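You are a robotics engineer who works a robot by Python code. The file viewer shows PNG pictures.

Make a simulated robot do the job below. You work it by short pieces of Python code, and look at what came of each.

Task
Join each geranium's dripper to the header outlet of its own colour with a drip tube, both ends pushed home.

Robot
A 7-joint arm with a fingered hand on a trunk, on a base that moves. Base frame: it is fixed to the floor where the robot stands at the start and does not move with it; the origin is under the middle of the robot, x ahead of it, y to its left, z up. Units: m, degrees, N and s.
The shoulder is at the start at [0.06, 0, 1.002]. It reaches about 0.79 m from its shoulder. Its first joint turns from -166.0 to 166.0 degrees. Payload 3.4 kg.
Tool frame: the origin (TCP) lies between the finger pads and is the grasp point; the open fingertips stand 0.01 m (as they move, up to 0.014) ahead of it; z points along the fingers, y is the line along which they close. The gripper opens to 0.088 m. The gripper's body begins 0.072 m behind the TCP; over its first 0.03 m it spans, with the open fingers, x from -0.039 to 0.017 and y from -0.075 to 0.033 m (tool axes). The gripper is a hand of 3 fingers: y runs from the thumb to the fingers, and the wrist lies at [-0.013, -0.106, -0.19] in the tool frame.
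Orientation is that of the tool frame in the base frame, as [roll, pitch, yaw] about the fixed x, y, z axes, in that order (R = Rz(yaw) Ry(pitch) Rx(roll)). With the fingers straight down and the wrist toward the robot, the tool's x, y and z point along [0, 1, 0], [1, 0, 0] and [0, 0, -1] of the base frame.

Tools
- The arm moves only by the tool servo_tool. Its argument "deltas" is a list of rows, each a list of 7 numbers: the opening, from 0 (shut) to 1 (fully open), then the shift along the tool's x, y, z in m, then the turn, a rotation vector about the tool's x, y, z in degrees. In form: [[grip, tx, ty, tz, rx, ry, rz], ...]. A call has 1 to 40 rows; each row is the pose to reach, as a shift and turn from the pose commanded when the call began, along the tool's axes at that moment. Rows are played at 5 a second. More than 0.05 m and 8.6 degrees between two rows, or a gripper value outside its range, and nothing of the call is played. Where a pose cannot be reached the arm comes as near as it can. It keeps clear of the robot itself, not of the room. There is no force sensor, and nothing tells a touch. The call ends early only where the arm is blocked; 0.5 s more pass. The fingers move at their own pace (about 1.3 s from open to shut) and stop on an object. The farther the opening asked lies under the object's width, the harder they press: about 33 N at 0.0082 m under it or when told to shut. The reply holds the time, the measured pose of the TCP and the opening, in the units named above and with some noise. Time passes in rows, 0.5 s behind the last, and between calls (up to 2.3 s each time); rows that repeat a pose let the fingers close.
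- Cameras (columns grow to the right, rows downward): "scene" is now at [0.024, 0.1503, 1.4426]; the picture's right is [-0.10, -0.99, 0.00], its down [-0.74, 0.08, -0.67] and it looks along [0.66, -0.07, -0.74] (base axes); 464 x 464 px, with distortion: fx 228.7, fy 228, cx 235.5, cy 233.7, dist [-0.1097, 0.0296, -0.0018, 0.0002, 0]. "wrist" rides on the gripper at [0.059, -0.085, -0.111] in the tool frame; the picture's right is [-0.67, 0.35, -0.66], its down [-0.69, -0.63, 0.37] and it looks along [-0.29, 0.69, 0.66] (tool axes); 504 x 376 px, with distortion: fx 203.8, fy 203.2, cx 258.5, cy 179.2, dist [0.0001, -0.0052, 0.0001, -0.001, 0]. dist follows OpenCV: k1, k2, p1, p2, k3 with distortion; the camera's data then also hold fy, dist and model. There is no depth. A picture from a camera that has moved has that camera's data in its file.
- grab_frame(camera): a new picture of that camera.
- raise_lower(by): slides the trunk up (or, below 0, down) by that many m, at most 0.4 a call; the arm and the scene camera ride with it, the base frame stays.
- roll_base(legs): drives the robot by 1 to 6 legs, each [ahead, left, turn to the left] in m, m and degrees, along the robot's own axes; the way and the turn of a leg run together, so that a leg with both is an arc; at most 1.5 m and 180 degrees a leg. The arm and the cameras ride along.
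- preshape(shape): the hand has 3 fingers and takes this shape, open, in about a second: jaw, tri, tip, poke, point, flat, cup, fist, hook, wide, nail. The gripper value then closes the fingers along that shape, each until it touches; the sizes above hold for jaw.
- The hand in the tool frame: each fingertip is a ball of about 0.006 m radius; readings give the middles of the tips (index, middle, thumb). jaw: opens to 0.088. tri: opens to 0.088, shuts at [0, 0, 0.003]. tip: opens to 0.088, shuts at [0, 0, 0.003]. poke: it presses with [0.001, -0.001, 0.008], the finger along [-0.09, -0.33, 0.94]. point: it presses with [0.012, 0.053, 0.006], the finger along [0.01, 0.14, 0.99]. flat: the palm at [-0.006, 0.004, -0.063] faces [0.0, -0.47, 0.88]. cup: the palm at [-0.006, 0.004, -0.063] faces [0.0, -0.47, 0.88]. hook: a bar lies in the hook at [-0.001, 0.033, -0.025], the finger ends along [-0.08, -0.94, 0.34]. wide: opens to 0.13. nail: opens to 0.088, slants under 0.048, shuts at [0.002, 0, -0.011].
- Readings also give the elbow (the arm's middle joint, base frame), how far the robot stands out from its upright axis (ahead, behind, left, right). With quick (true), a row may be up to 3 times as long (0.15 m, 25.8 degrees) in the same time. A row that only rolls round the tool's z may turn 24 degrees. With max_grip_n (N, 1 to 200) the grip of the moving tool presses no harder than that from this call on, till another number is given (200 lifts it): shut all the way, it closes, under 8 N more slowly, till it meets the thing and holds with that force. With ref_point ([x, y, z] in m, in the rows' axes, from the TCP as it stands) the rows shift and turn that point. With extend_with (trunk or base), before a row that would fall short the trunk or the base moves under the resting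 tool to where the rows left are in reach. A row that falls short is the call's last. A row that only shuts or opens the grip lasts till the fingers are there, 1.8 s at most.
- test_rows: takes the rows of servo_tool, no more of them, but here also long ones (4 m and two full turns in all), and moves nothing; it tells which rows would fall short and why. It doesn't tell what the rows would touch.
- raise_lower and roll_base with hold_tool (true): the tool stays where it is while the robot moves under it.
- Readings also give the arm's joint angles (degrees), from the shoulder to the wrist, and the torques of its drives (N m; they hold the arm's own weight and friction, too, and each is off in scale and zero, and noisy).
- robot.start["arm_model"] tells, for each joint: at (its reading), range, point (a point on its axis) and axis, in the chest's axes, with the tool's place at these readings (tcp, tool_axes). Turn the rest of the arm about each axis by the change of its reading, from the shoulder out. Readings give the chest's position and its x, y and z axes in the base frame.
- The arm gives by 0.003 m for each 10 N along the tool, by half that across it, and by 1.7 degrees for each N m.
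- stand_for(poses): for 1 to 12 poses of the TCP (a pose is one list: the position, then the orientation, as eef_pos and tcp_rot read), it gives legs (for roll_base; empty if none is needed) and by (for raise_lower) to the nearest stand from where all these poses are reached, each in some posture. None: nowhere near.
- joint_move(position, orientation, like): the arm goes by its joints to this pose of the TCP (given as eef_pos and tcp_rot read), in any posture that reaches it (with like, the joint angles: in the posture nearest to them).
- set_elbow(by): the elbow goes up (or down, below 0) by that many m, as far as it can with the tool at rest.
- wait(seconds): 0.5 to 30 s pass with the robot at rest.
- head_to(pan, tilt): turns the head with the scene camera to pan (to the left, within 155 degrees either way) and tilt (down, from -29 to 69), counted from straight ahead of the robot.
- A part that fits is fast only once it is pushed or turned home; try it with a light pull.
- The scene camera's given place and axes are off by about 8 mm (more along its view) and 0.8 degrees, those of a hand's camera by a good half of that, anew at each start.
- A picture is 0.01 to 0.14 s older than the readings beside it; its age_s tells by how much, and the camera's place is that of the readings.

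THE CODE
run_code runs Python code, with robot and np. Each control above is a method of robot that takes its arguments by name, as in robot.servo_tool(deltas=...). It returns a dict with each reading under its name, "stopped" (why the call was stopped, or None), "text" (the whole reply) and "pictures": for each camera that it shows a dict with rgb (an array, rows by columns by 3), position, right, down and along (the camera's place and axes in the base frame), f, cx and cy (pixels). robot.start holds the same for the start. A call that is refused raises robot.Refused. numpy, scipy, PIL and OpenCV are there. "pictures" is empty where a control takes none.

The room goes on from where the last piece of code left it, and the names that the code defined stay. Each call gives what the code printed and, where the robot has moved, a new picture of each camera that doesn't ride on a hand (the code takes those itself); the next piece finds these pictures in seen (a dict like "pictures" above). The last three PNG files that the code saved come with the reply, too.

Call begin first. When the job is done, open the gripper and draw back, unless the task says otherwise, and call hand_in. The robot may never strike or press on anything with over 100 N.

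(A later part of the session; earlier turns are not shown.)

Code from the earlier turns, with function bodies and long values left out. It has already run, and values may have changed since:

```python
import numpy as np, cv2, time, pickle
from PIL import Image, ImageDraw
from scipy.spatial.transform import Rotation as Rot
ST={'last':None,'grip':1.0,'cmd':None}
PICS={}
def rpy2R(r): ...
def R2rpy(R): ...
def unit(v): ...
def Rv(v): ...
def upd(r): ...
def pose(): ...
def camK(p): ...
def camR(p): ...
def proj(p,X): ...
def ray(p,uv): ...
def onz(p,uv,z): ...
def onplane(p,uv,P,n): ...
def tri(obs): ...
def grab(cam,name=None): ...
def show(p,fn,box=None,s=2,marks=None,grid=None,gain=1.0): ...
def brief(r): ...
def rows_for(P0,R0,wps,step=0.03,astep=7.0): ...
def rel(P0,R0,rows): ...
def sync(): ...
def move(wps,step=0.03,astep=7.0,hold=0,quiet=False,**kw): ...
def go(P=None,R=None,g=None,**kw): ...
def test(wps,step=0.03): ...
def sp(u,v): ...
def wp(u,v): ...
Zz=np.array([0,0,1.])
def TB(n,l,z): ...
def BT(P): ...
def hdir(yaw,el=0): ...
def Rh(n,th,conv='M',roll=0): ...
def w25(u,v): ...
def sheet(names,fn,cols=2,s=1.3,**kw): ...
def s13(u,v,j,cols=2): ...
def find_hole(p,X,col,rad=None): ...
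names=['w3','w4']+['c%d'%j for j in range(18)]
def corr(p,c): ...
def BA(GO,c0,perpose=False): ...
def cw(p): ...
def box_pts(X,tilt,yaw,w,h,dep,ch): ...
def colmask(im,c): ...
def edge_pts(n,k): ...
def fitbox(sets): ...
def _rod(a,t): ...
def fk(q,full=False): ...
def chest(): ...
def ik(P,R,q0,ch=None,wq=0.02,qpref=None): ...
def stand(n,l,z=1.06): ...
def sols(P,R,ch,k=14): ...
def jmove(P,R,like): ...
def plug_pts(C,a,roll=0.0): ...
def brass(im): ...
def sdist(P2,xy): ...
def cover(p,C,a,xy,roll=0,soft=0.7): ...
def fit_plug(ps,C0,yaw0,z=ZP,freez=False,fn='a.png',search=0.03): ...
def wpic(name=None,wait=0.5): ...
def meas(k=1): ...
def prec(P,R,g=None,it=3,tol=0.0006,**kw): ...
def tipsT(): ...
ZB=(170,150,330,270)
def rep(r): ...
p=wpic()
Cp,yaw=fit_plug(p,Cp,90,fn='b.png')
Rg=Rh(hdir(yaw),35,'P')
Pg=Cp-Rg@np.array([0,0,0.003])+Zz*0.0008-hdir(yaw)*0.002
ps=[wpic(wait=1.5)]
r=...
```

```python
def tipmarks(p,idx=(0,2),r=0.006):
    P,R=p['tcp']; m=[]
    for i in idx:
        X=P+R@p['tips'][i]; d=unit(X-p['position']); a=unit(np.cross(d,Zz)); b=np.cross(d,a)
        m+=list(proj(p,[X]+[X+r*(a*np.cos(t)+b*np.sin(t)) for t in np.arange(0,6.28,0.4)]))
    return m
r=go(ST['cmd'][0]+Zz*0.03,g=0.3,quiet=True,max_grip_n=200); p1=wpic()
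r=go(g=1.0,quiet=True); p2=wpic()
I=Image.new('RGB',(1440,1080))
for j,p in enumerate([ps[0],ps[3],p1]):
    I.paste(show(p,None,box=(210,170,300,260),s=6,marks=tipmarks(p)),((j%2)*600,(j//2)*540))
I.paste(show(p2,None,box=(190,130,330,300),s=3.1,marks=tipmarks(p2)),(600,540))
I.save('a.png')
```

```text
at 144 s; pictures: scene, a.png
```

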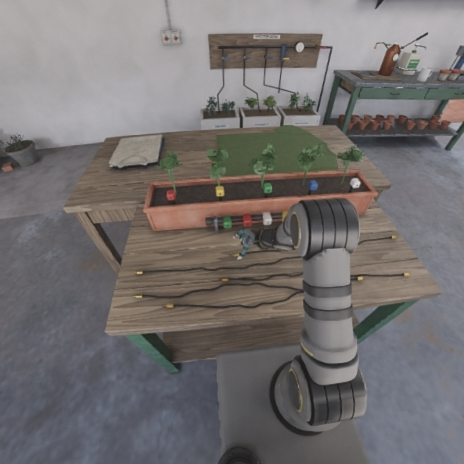

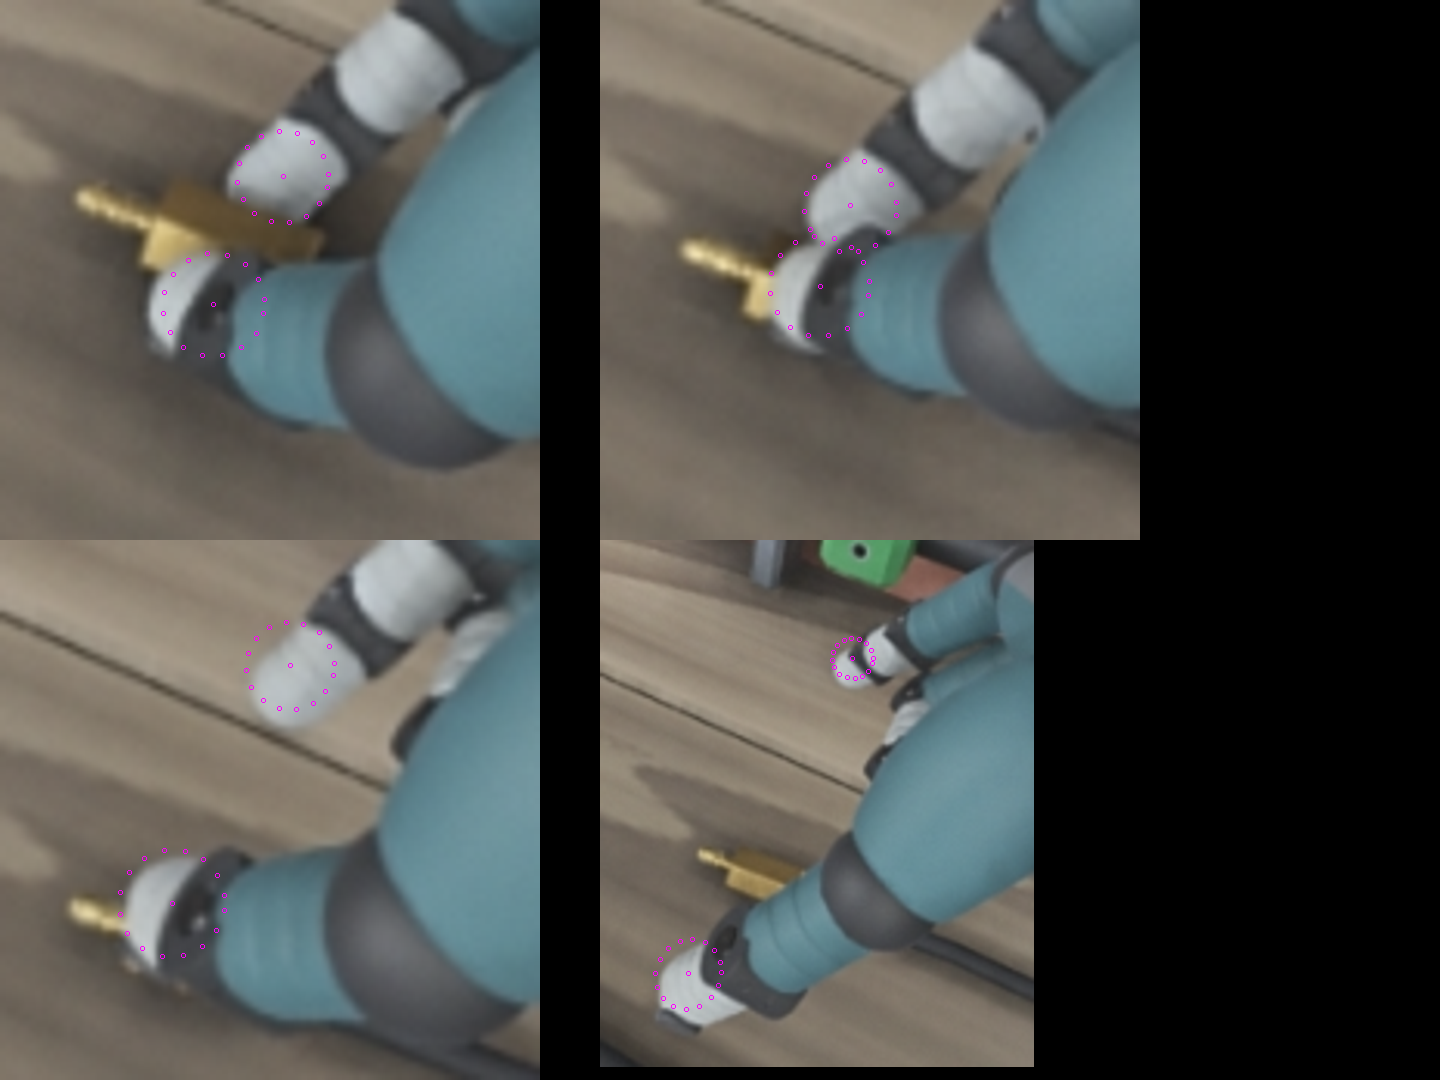

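```python
r=go(ST['cmd'][0]+TB(0,-0.035,0.0),g=0.30,quiet=True); p=wpic(); Cp,yaw=fit_plug(p,Cp,90,fn='b.png')
Rg=Rh(hdir(yaw),35,'P'); Pg=Cp-Rg@np.array([0,0,0.003])+Zz*0.0008-hdir(yaw)*0.003
r=prec(Pg+Zz*0.008,Rg,0.27)
r=go(ST['cmd'][0]-Zz*0.0115,step=0.004,hold=1,quiet=True); rep(r)
r=go(g=0.0,hold=3,quiet=True,max_grip_n=200); rep(r); ps=[wpic(wait=0.5)]; rep(ST['last'])
for j in range(3):
    r=go(ST['cmd'][0]+Zz*0.006,hold=1,quiet=True); rep(r); ps.append(wpic(wait=0))
sheet(ps,'a.png',s=4,box=ZB)
```

```text
plug [0.6358 0.0981 0.8055] yaw 93.6 cost 10.3
at [0.6352 0.0948 0.8165] err(T) mm [-0.9  1.4 -0.3] deg [ 0.  -0.  -0.1] w 0.0247 q [1.1, 43.6, -3.7, 109.5, 108.9, 36.3, -94.8]
[635.4  94.9 803.7] [636.1  94.  809.8] [[653.2, 97.7, 808.2], [617.1, 96.4, 808.3]] [[1.1, 17.3, 2.8], [2.1, -18.8, 3.3]] 0.0231 [-6.29, -0.22]
[635.4  94.9 803.7] [637.6  93.  810.4] [[647.4, 96.7, 807.7], [630.9, 94.9, 810.5]] [[0.9, 10.0, 4.1], [2.0, -6.6, 1.2]] 0.0055 [-4.19, 2.84]
[635.4  94.9 803.7] [637.6  93.  810.4] [[647.4, 96.7, 807.7], [630.9, 94.9, 810.5]] [[0.9, 10.0, 4.1], [2.0, -6.6, 1.2]] 0.0049 [-3.98, 2.92]
[635.4  94.9 809.7] [637.6  94.6 815.4] [[643.7, 97.6, 813.7], [632.9, 97.9, 816.8]] [[1.1, 6.2, 2.9], [3.7, -4.5, 0.9]] 0.0035 [-6.96, 0.35]
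[635.4  94.9 815.7] [636.1  94.  816.1] [[642.2, 97.3, 813.9], [632.1, 95.9, 817.1]] [[1.1, 6.3, 3.4], [2.3, -3.9, 0.4]] 0.0037 [-13.37, -4.27]
[635.4  94.9 821.7] [635.6  94.5 823.9] [[641.7, 97.7, 821.7], [630.1, 96.6, 825.3]] [[1.1, 6.3, 3.4], [2.8, -5.3, 0.2]] 0.005 [-13.36, -4.04]
at 156 s; pictures: scene, b.png, a.png
```

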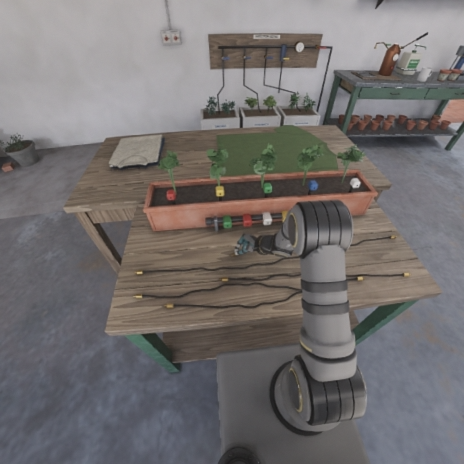

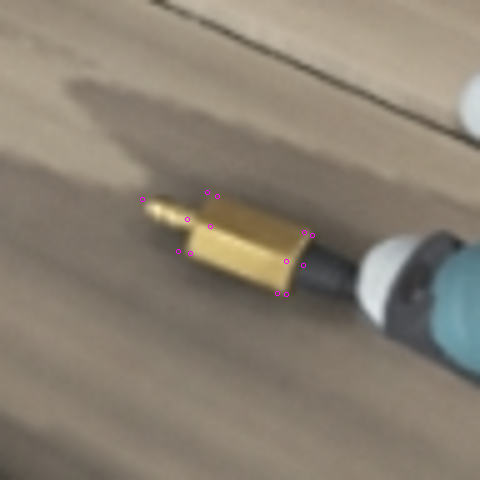

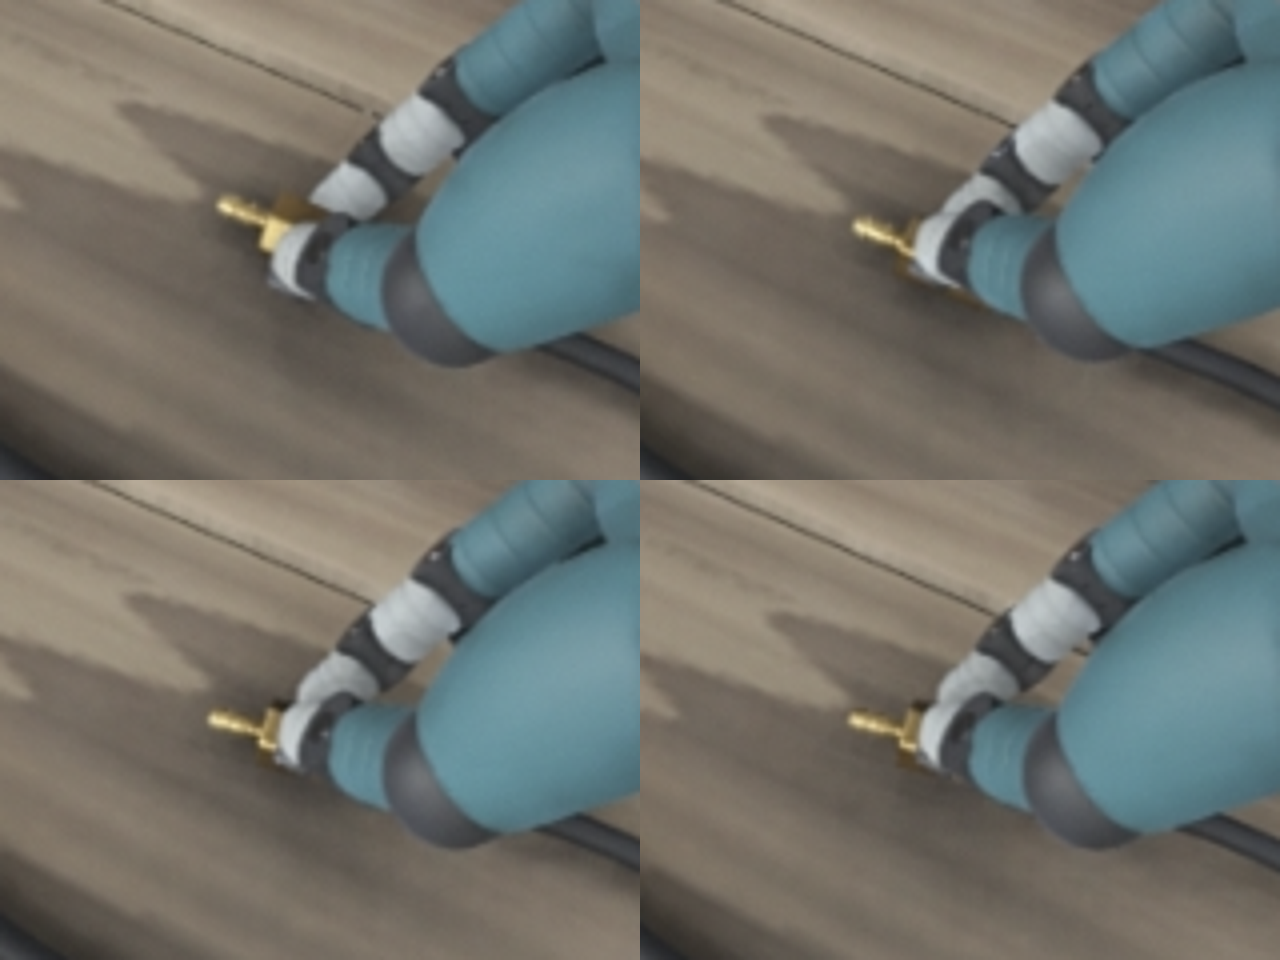

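```python
r=go(ST['cmd'][0]+Zz*0.04,step=0.008,quiet=True); rep(r); p=wpic(); show(p,'a.png',s=6,box=ZB)
s=grab('scene'); u,v=proj(s,pose()[0])[0]; show(s,'b.png',box=(u-40,v-30,u+40,v+30),s=10,gain=1.3)
```

```text
[635.4  94.9 861.7] [635.4  95.9 862. ] [[641.5, 99.1, 859.8], [630.4, 95.8, 861.3]] [[1.1, 6.3, 3.4], [-0.2, -5.0, 0.7]] 0.005 [-12.72, -4.75]
at 158 s; pictures: scene, a.png, b.png
```

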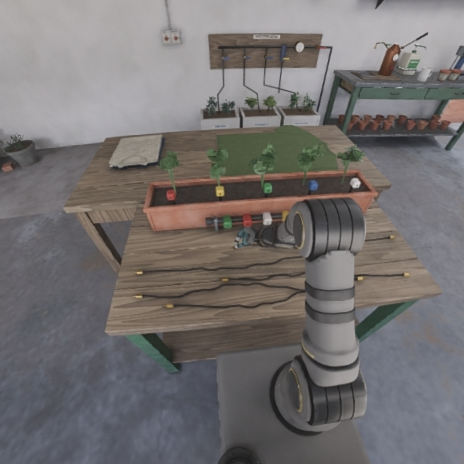

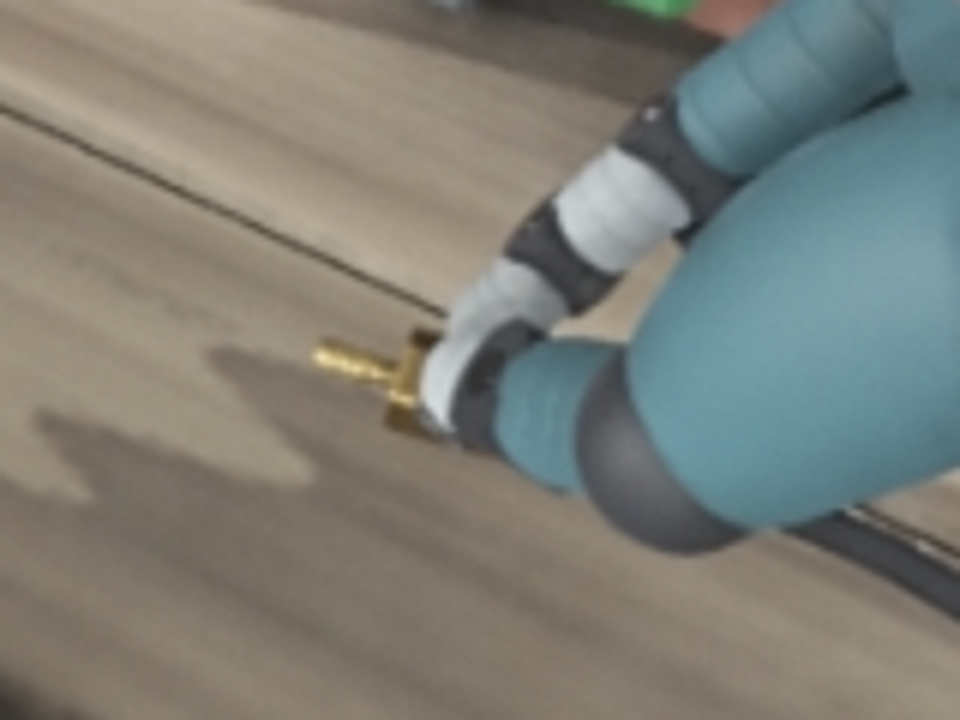

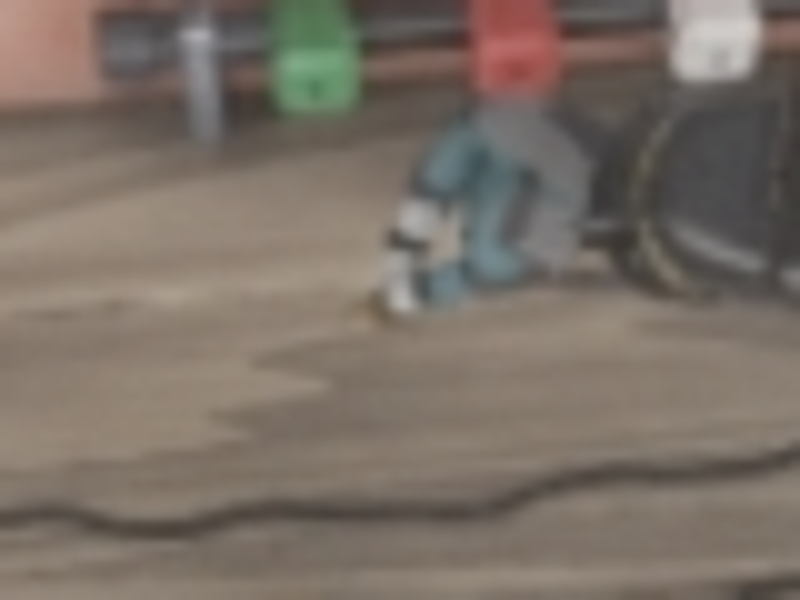

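```python
def avgpic(k=4,name=None):
    ps=[wpic(wait=0) for j in range(k)]
    p=dict(ps[-1]); p['rgb']=np.mean([q['rgb'] for q in ps],0).round().astype(np.uint8)
    p['position']=np.mean([q['position'] for q in ps],0)
    return p
# camera in tool frame
acc=[]
for n in names:
    q=cw(PICS[n]); P,R=q['tcp']; acc.append(np.r_[R.T@(q['position']-P),Rot.from_matrix(R.T@camR(q)).as_rotvec()])
acc=np.array(acc); print(acc.mean(0),acc.std(0))
CT=dict(PICS['w3']); CT['position']=acc.mean(0)[:3]; M=Rot.from_rotvec(acc.mean(0)[3:]).as_matrix(); CT['right'],CT['down'],CT['along']=M.T
p=avgpic(); show(p,'a.png',box=(212,200,262,250),s=18,grid=5)
```

```text
[ 0.057  -0.0888 -0.1125 -0.7227  0.8098  2.284 ] [0.0008 0.0012 0.001  0.002  0.0016 0.0016]
at 158 s; pictures: a.png
```

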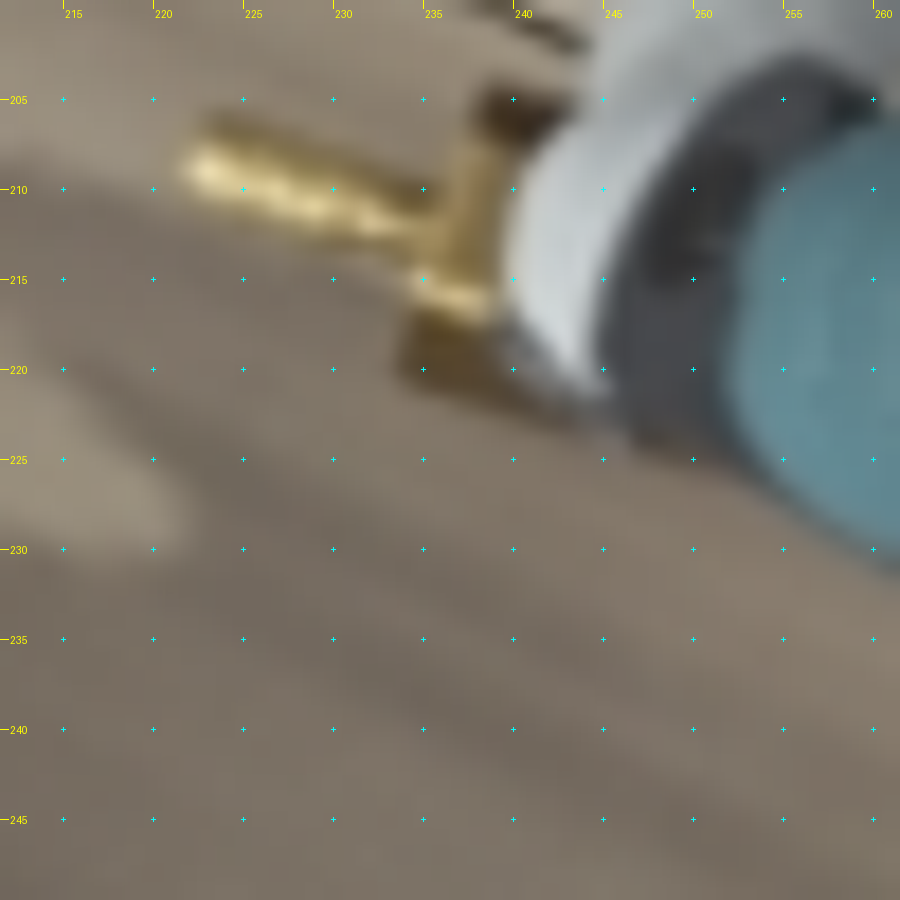

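```python
print(np.round(acc[:,:3]*1000,1))
Rp=Rh([1,0,0],35,'P')  # tool -> plug-nominal frame (nose, left, up)
for y in (-0.003,0,0.003):
    a=onplane(CT,(221.5,208.3),[0,y,0],[0,1,0]); b=onplane(CT,(235.8,212.5),[0,y,0],[0,1,0])
    print(y,np.round(Rp@a*1000,1),np.round(Rp@b*1000,1),np.linalg.norm(a-b),np.degrees(np.arcsin((Rp@unit(a-b))[2])),(b-CT['position'])@CT['along'])
```

```text
[[  57.5  -87.3 -113.6]
 [  56.5  -88.7 -111.7]
 [  56.4  -88.3 -111.7]
 [  57.   -88.5 -111.2]
 [  57.   -88.1 -113.5]
 [  56.8  -89.6 -112.5]
 [  58.   -87.7 -110.8]
 [  57.7  -87.9 -114.4]
 [  57.4  -87.9 -112.2]
 [  57.2  -88.3 -112.3]
 [  57.1  -88.1 -112.5]
 [  58.3  -89.  -113.3]
 [  55.8  -89.2 -111.9]
 [  56.6  -89.8 -111.9]
 [  58.3  -89.9 -111. ]
 [  57.2  -91.9 -112.2]
 [  55.5  -87.3 -113.5]
 [  56.   -89.5 -113.1]
 [  57.   -88.3 -114.4]
 [  55.8  -90.8 -111.9]]
-0.003 [24.5  3.  -8.8] [12.3  3.  -6.6] 0.012411354591131574 -10.591262069029792 0.15672456097144355
0 [ 26.    0.  -13.5] [ 13.4   0.  -11.1] 0.01284533150704902 -10.59126206902978 0.16220461080158075
0.003 [ 27.5  -3.  -18.2] [ 14.4  -3.  -15.7] 0.013279308422966476 -10.591262069029806 0.16768466063171794
at 158 s; pictures: none, as the robot has not moved
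```

```python
r=go(ST['cmd'][0]-Zz*0.042,step=0.008,quiet=True); upd(robot.wait(seconds=0.5)); rep(ST['last'])
for j in range(7):
    r=go(ST['cmd'][0]-Zz*0.001,quiet=True); r=upd(robot.wait(seconds=0.5)); rep(r)
    if r['joint torques'][1]>-11: break
p=avgpic(); pT=p; show(p,'a.png',box=(212,200,262,250),s=18,grid=5)
P,R=p['tcp']; print(R.T@(p['position']-P))
```

```text
[635.4  94.9 819.7] [636.3  94.  819.4] [[642.4, 97.2, 817.2], [631.3, 93.9, 818.7]] [[1.1, 6.3, 3.4], [-0.2, -5.0, 0.7]] 0.005 [-13.27, -4.27]
[635.4  94.9 818.7] [636.3  94.  819.5] [[642.4, 97.2, 817.3], [631.3, 93.9, 818.8]] [[1.1, 6.3, 3.4], [-0.2, -5.0, 0.7]] 0.005 [-12.97, -4.43]
[635.4  94.9 817.7] [636.2  95.4 818.1] [[642.3, 98.7, 815.9], [631.2, 95.4, 817.4]] [[1.1, 6.3, 3.4], [-0.2, -5.0, 0.7]] 0.005 [-13.04, -4.32]
[635.4  94.9 816.7] [635.9  95.2 817.1] [[642.0, 98.4, 814.9], [630.9, 95.1, 816.4]] [[1.1, 6.3, 3.4], [-0.2, -5.0, 0.7]] 0.005 [-12.48, -4.15]
[635.4  94.9 815.7] [635.   95.6 816.5] [[638.8, 98.7, 815.8], [631.4, 96.1, 816.7]] [[2.0, 4.0, 2.2], [0.7, -3.6, 0.3]] 0.0055 [-12.14, -4.22]
[635.4  94.9 814.7] [635.1  95.  816.9] [[642.0, 98.5, 815.4], [630.7, 98.0, 816.2]] [[1.7, 7.1, 3.0], [2.3, -4.2, 2.5]] 0.0029 [-9.89, -2.33]
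[ 0.0554 -0.089  -0.1106]
at 166 s; pictures: scene, a.png
```

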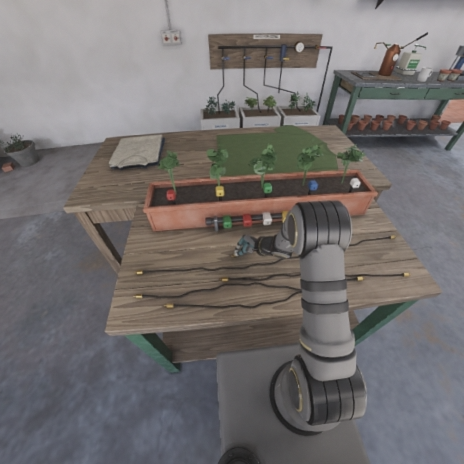

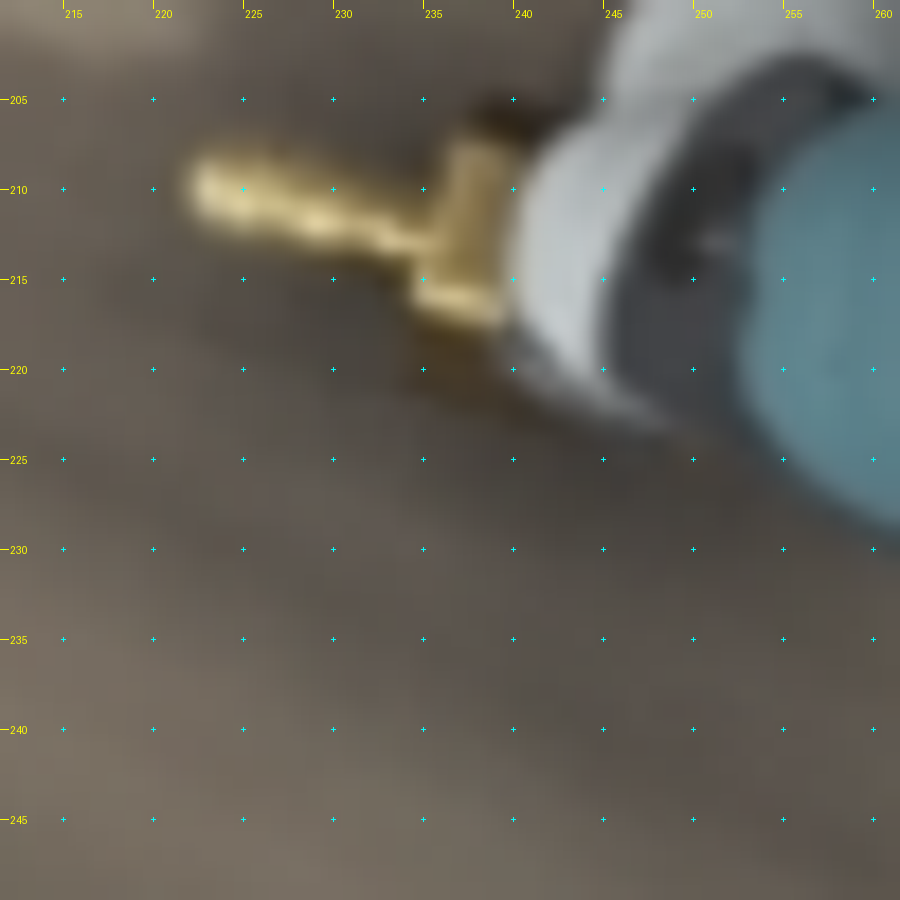

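```python
lib7=r'''
CTp=np.array(CT['position']); CTR=camR(CT)
def tcp_of(p):
    R=camR(p)@CTR.T; return np.array(p['position'])-R@CTp,R
def cpose(wait=0.5):
    p=wpic(wait=wait); return tcp_of(p)+(p,)
def crep(p=None):
    p=p or wpic(wait=0); P,R=tcp_of(p)
    print('cmd',np.round(BT(ST['cmd'][0])*1000,1),'cam-cmd',np.round(BT(P-ST['cmd'][0])*1000,1),np.round(BT(Rot.from_matrix(R@ST['cmd'][1].T).as_rotvec(degrees=True)),2),'read-cmd',np.round(BT(pose()[0]-ST['cmd'][0])*1000,1),'w',ST['last']['width'],'tq',ST['last']['joint torques'])
    return p
'''
open('lib7.py','w').write(lib7); exec(lib7)
P,R=tcp_of(pT)
a=onz(pT,(221.8,209.6),0.8062); b=onz(pT,(235.9,213.2),0.8062)
print(BT(a),BT(b),np.linalg.norm(a-b))
NT=R.T@(a-P); NB=R.T@(b-P); print(Rp@NT,Rp@NB)
crep()
for j in range(5):
    r=go(ST['cmd'][0]+Zz*0.01,quiet=True); upd(robot.wait(seconds=0.5)); p=crep()
p=avgpic(); show(p,'a.png',box=(212,200,262,250),s=18,grid=5,marks=proj(CT,[NT,NB]))
```

```text
[0.6291 0.118  0.8062] [0.6317 0.107  0.8062] 0.01134675918604497
[ 0.0236  0.0044 -0.0082] [ 0.0124  0.0024 -0.0083]
cmd [635.4  94.9 814.7] cam-cmd [-0.5 -0.1 -0.3] [-0.06 -0.14 -0.15] read-cmd [-0.2  0.1  2.2] w 0.0029 tq [0.55, -9.89, -0.15, -2.33, -0.15, -0.19, -0.15]
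cmd [635.4  94.9 824.7] cam-cmd [-2.2 -0.6 -1.1] [-0.08  0.03 -0.2 ] read-cmd [-1.9 -1.1 -0.4] w 0.0 tq [0.48, -12.5, 0.33, -4.46, 0.23, 0.46, -0.01]
cmd [635.4  94.9 834.7] cam-cmd [-0.4 -0.4  0.6] [-0.12  0.06 -0.15] read-cmd [0.7 0.1 0.3] w 0.0 tq [0.55, -12.33, 0.44, -4.41, 0.2, 0.44, -0.01]
cmd [635.4  94.9 844.7] cam-cmd [-1.2 -1.8 -0.6] [-0.19 -0.01 -0.08] read-cmd [ 0.2 -0.4  1.4] w 0.0 tq [0.45, -12.27, 0.33, -4.58, 0.2, 0.44, -0.01]
cmd [635.4  94.9 854.7] cam-cmd [-1.1  0.3 -0.8] [-0.01  0.1  -0.14] read-cmd [-0.  -0.6 -0.1] w 0.0 tq [0.52, -12.21, 0.32, -4.69, 0.23, 0.44, -0.02]
cmd [635.4  94.9 864.7] cam-cmd [-1.  -0.6 -0.5] [-0.11  0.03 -0.1 ] read-cmd [-0.4  0.1  0.7] w 0.0 tq [0.5, -12.05, 0.27, -4.81, 0.24, 0.43, 0.0]
at 177 s; pictures: scene, a.png
```

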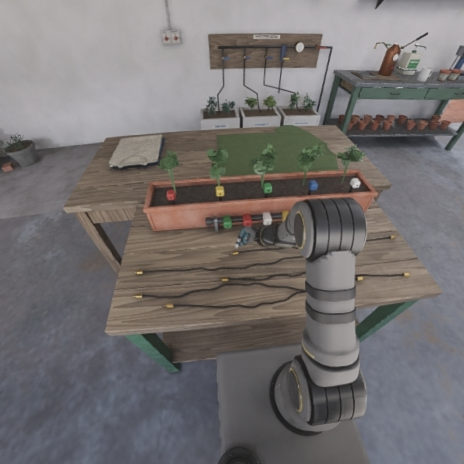

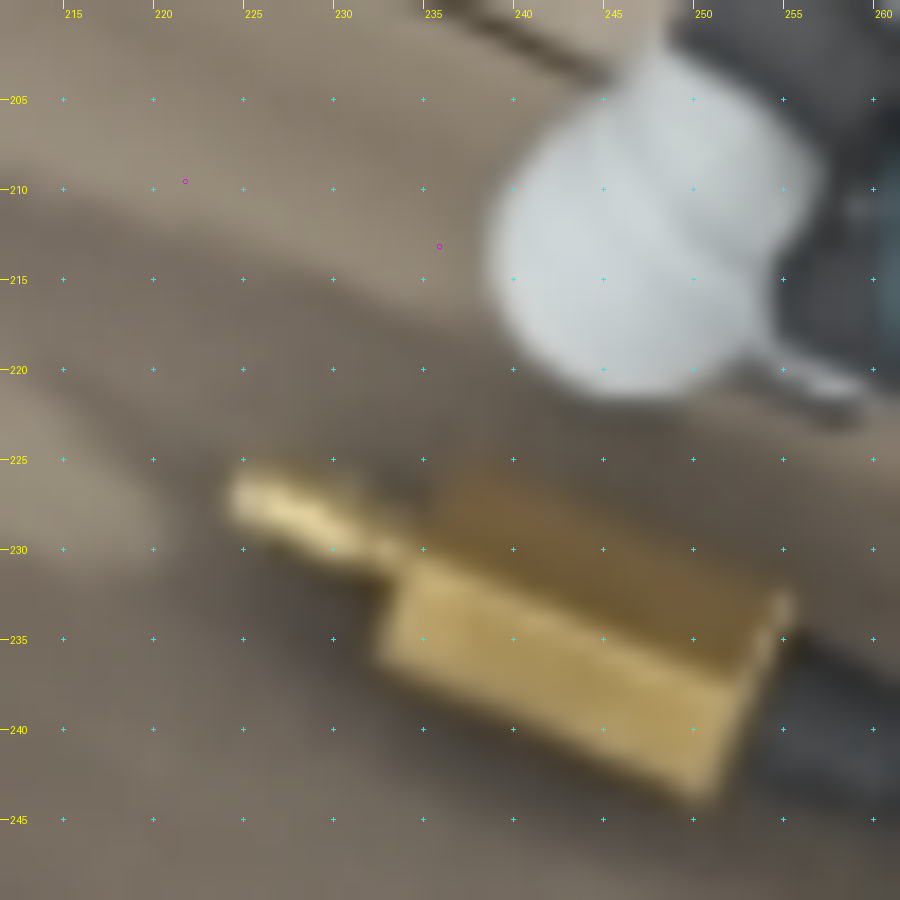

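```python
lib8=r'''
def force_est(tq0):
    """rough force on the tool from the room (T frame, N) from torque changes"""
    r=ST['last']; C,CR=chest(); p,R,pts,axs=fk(r['joint angles'],True)
    J=np.array([np.cross(axs[i],p-pts[i]) for i in range(7)])
    d=np.array(r['joint torques'])-np.array(tq0)
    w=np.array([1,1,1,1,2,2,2.])
    F=np.linalg.lstsq(J*w[:,None],-d*w,rcond=None)[0]
    return BT(CR@F)
def touch_down(maxd=0.014,thr=2.5,step=0.0012,verbose=True):
    tq0=ST['last']['joint torques']; d=0
    while d<maxd:
        r=go(ST['cmd'][0]-Zz*step,quiet=True); d+=step
        F=force_est(tq0)
        if verbose: print(np.round(BT(ST['cmd'][0])[2]*1000,1),np.round(F,1),end=' | ')
        if F[2]>thr: break
    print(); return F
'''
open('lib8.py','w').write(lib8); exec(lib8)
r=go(g=0.5,quiet=True); upd(robot.preshape(shape='nail')); ST['grip']=1.0
r=go(ST['cmd'][0]+TB(0,-0.035,-0.01),g=0.27,quiet=True); p=wpic(); Cp,yaw=fit_plug(p,Cp,90,fn='b.png')
TH=0
Rg=Rh(hdir(yaw),TH,'P'); Pg=Cp-Rg@np.array([0.001,0,-0.011])-hdir(yaw)*0.002
r=go(Pg+Zz*0.04,Rg); r=go(Pg+Zz*0.012,step=0.008,hold=1); upd(robot.wait(seconds=0.5)); ps=[crep()]; rep(ST['last'])
touch_down(); ps.append(crep()); rep(ST['last'])
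sheet(ps,'a.png',s=4,box=ZB)
```

```text
plug [0.6452 0.1023 0.8055] yaw 92.6 cost 10.6
t 185.4 P [0.6247 0.1911 0.8343] rpy [180.0, 0.0, 100.9] err mm [ 0.2  0.8 -0.2] deg [ 0.  -0.   0.1] w 0.0243 q [-25.4, 35.6, -14.9, 109.3, 115.2, 0.8, -101.8]
t 186.6 P [0.6245 0.1899 0.8059] rpy [180.0, 0.0, 100.9] err mm [-0.  -0.4 -0.6] deg [ 0.  -0.   0.1] w 0.0243 q [-35.6, 43.0, -26.8, 108.3, 122.0, 8.2, -101.5]
cmd [645.3  99.3 806.5] cam-cmd [-0.5 -0.2 -0.9] [-0.03 -0.05 -0.06] read-cmd [-0.1 -0.2 -0.6] w 0.0243 tq [0.54, -12.62, -2.46, -4.51, 0.06, 0.12, 0.03]
[645.3  99.3 806.5] [645.2  99.1 805.9] [[662.3, 101.7, 817.0], [626.9, 99.1, 817.2]] [[1.8, 17.2, -11.1], [0.9, -18.3, -11.3]] 0.0243 [-12.62, -4.51]
805.3 [-2.2 -0.4  2.4] | 804.1 [-1.7 -0.2  2.2] | 802.9 [-2.6 -0.4  2.5] | 
cmd [645.3  99.3 802.9] cam-cmd [-0.5 -1.   0.6] [0.09 0.03 0.02] read-cmd [0.4 1.  1.5] w 0.0243 tq [0.2, -11.95, -2.8, -4.86, 0.14, 0.21, -0.04]
[645.3  99.3 802.9] [645.7 100.3 804.4] [[662.8, 102.9, 815.5], [627.4, 100.4, 815.7]] [[1.8, 17.2, -11.1], [0.9, -18.3, -11.3]] 0.0243 [-11.95, -4.86]
at 188 s; pictures: scene, b.png, a.png
```

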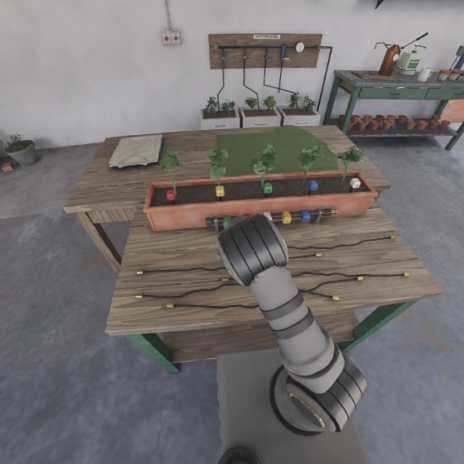

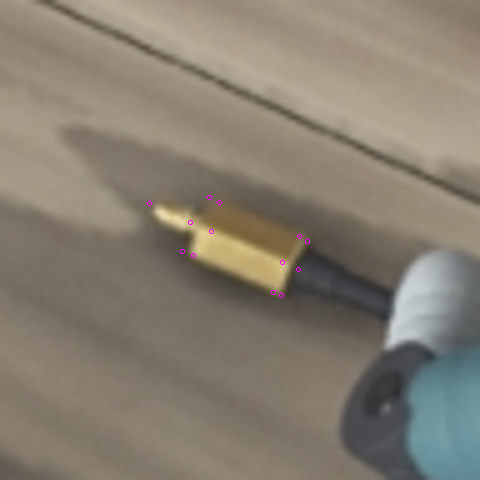

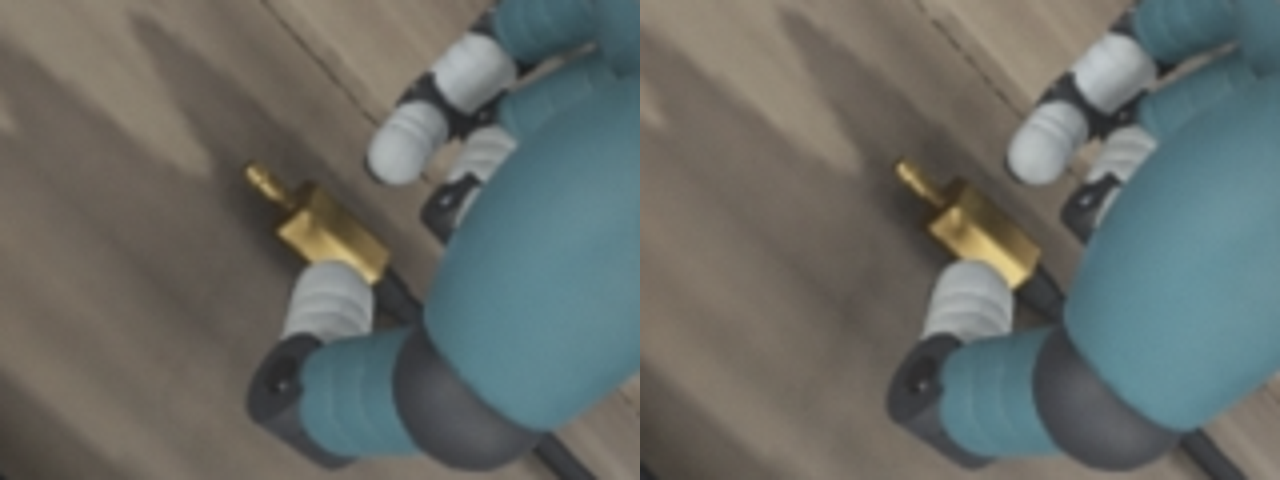

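```python
touch_down(thr=3.5); ps=[crep()]; rep(ST['last'])
r=go(g=0.0,hold=8,quiet=True,max_grip_n=5); rep(r); ps.append(wpic(wait=1.5)); rep(ST['last'])
r=go(ST['cmd'][0]+Zz*0.008,hold=1,quiet=True); rep(r); ps.append(wpic(wait=0))
r=go(ST['cmd'][0]+Zz*0.024,step=0.008,hold=1,quiet=True); rep(r); ps.append(wpic(wait=0))
sheet(ps,'a.png',s=4,box=ZB)
```

```text
801.7 [ 1.5  0.3 -0.7] | 800.5 [0.5 0.3 0.1] | 799.3 [ 0.5  0.2 -0.2] | 798.1 [ 4.2  0.6 -3.5] | 796.9 [ 0.8  0.3 -0.5] | 795.7 [ 0.6  0.3 -0.6] | 794.5 [ 1.9  0.7 -1.2] | 793.3 [ 1.3 -0.2  1.2] | 792.1 [ 0.  -0.4  4.3] | 
cmd [645.3  99.3 792.1] cam-cmd [ 0.8 -0.2  1.7] [ 0.03 -0.19  0.07] read-cmd [1.1 0.3 3.2] w 0.0242 tq [0.58, -10.3, -1.4, -3.83, -0.08, 0.11, 0.05]
[645.3  99.3 792.1] [646.4  99.6 795.3] [[663.8, 102.3, 806.3], [628.0, 99.7, 806.5]] [[1.9, 17.5, -10.9], [0.9, -18.3, -11.3]] 0.0242 [-10.3, -3.83]
[645.3  99.3 792.1] [644.6  99.9 794.7] [[653.5, 103.0, 806.0], [631.8, 101.1, 806.8]] [[2.7, 9.0, -11.3], [1.8, -12.7, -12.1]] 0.0111 [-11.16, -3.02]
[645.3  99.3 792.1] [644.6  99.9 794.7] [[653.5, 103.0, 806.0], [631.8, 101.1, 806.8]] [[2.7, 9.0, -11.3], [1.8, -12.7, -12.1]] 0.0111 [-10.98, -3.11]
[645.3  99.3 800.1] [646.2  99.6 801.7] [[655.0, 102.8, 813.0], [633.4, 100.9, 813.8]] [[2.7, 9.0, -11.3], [1.8, -12.7, -12.1]] 0.0105 [-12.88, -4.17]
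[645.3  99.3 824.1] [644.3  98.8 824.4] [[653.6, 102.1, 834.0], [632.5, 99.7, 835.8]] [[2.9, 9.5, -9.6], [1.4, -11.7, -11.4]] 0.0079 [-11.71, -4.71]
at 199 s; pictures: scene, a.png
```

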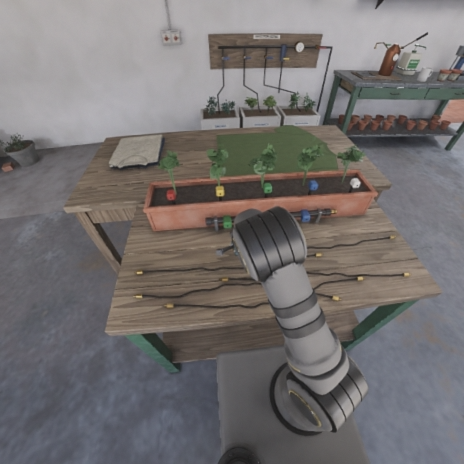

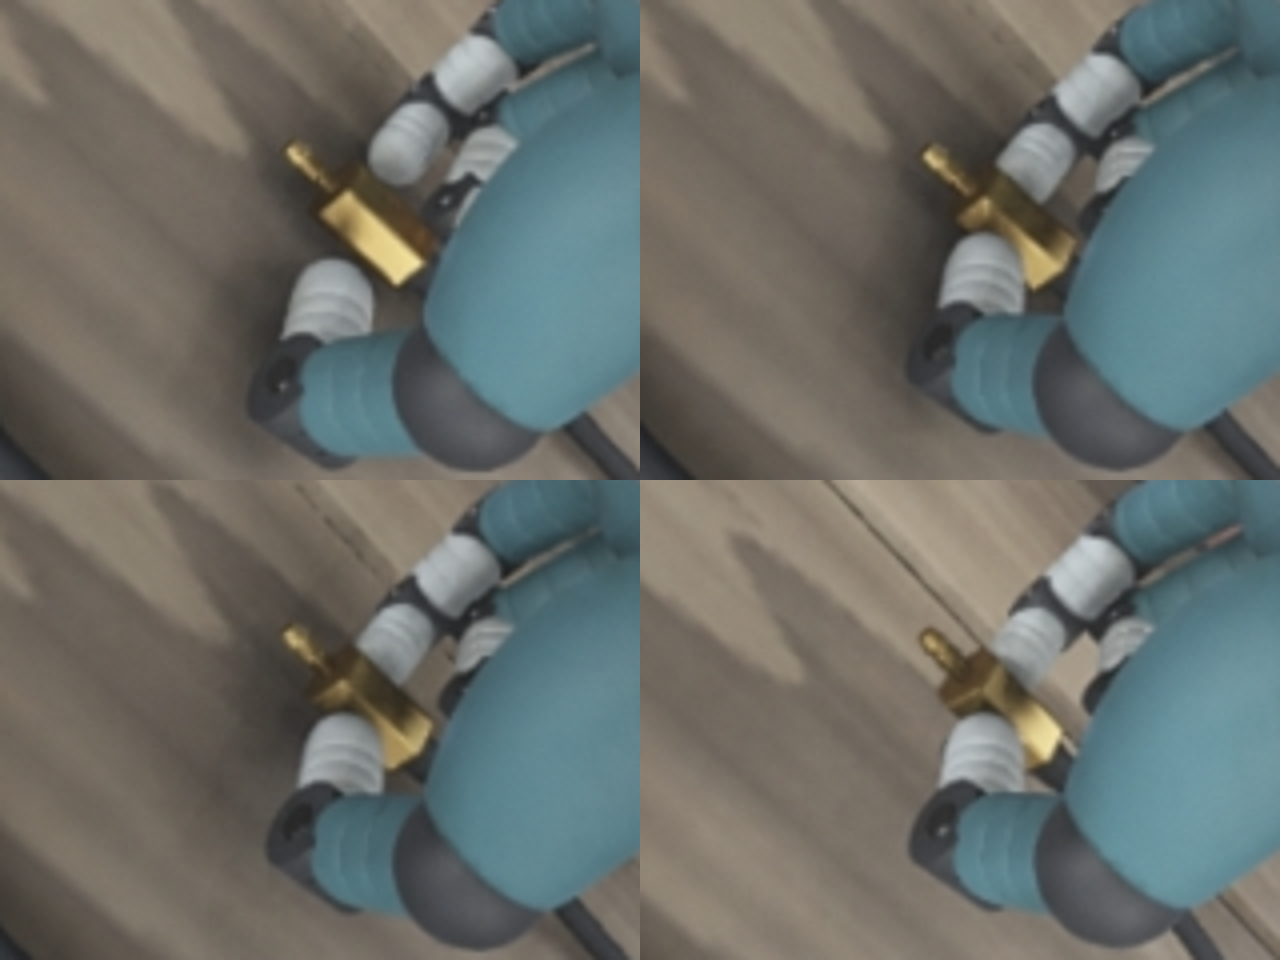

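```python
r=go(ST['cmd'][0]-Zz*0.026,step=0.008,hold=1,quiet=True); rep(r); ps=[wpic()]
for f in (10,16):
    r=go(g=0.0,hold=4,quiet=True,max_grip_n=f); ps.append(wpic()); rep(ST['last'])
r=go(ST['cmd'][0]+Zz*0.05,step=0.008,hold=1,quiet=True); ps.append(wpic(wait=2)); rep(ST['last'])
sheet(ps,'a.png',s=4,box=ZB)
```

```text
[645.3  99.3 798.1] [644.2  98.7 800. ] [[651.8, 101.9, 809.4], [632.4, 99.6, 811.4]] [[2.8, 7.8, -9.4], [1.4, -11.7, -11.4]] 0.0075 [-12.03, -4.6]
[645.3  99.3 798.1] [644.3  98.6 800.2] [[651.8, 102.0, 811.5], [632.1, 99.9, 811.5]] [[3.0, 7.7, -11.3], [1.8, -12.1, -11.3]] 0.0072 [-12.51, -4.33]
[645.3  99.3 798.1] [644.3  98.6 800.2] [[652.3, 101.9, 810.5], [633.7, 100.0, 811.1]] [[2.9, 8.2, -10.3], [1.9, -10.5, -10.9]] 0.0058 [-12.49, -4.54]
[645.3  99.3 848.1] [644.1 100.1 848.3] [[652.1, 103.3, 858.6], [633.5, 101.5, 859.2]] [[2.9, 8.2, -10.3], [1.9, -10.5, -10.9]] 0.0062 [-12.32, -5.33]
at 208 s; pictures: scene, a.png
```

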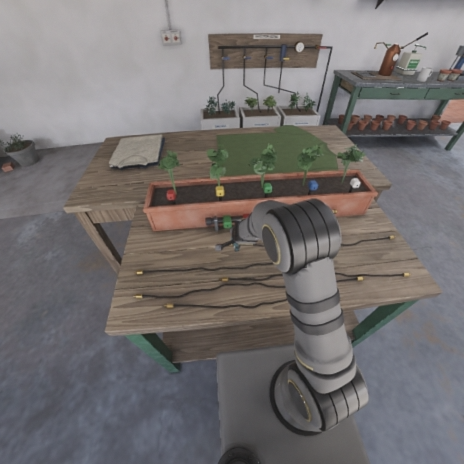

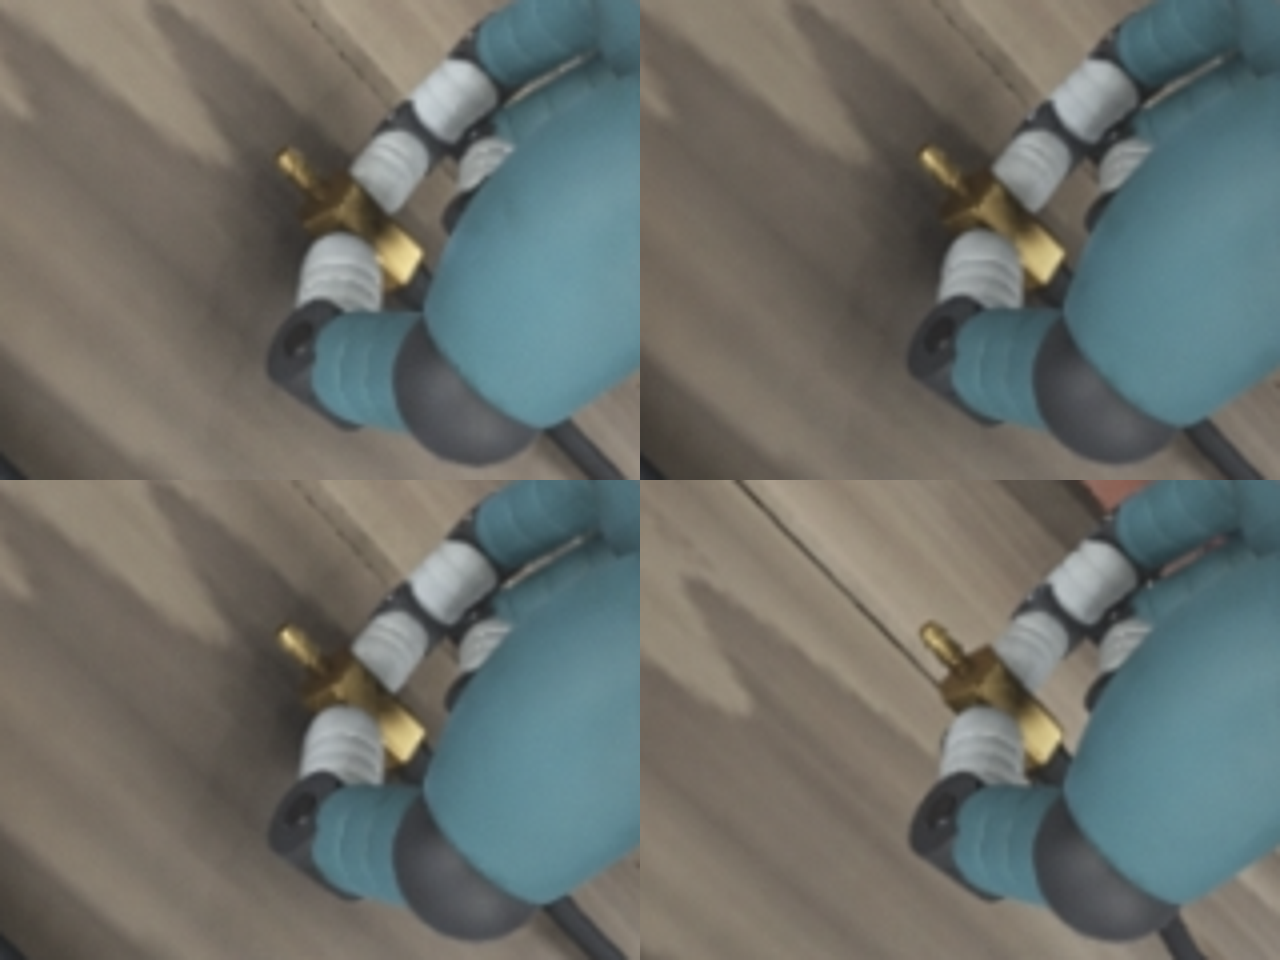

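```python
ps=[wpic(wait=0)]
ps.append(wpic(wait=8))
r=go(g=0.0,hold=4,quiet=True,max_grip_n=25); ps.append(wpic()); rep(ST['last'])
r=go(ST['cmd'][0]+Zz*0.08,step=0.008,hold=1,quiet=True); ps.append(wpic(wait=2)); rep(ST['last'])
sheet(ps,'a.png',s=8,box=(225,170,305,230))
show(ps[-1],'b.png')
```

```text
[645.3  99.3 848.1] [644.1 100.1 848.3] [[652.1, 103.3, 858.6], [632.9, 101.0, 859.9]] [[2.9, 8.2, -10.3], [1.4, -11.1, -11.6]] 0.0058 [-12.18, -5.42]
[645.3  99.3 928.1] [644.3 100.7 927.2] [[651.8, 104.7, 937.6], [633.1, 101.6, 938.8]] [[3.6, 7.7, -10.4], [1.4, -11.1, -11.6]] 0.0059 [-10.63, -6.32]
at 222 s; pictures: scene, a.png, b.png
```

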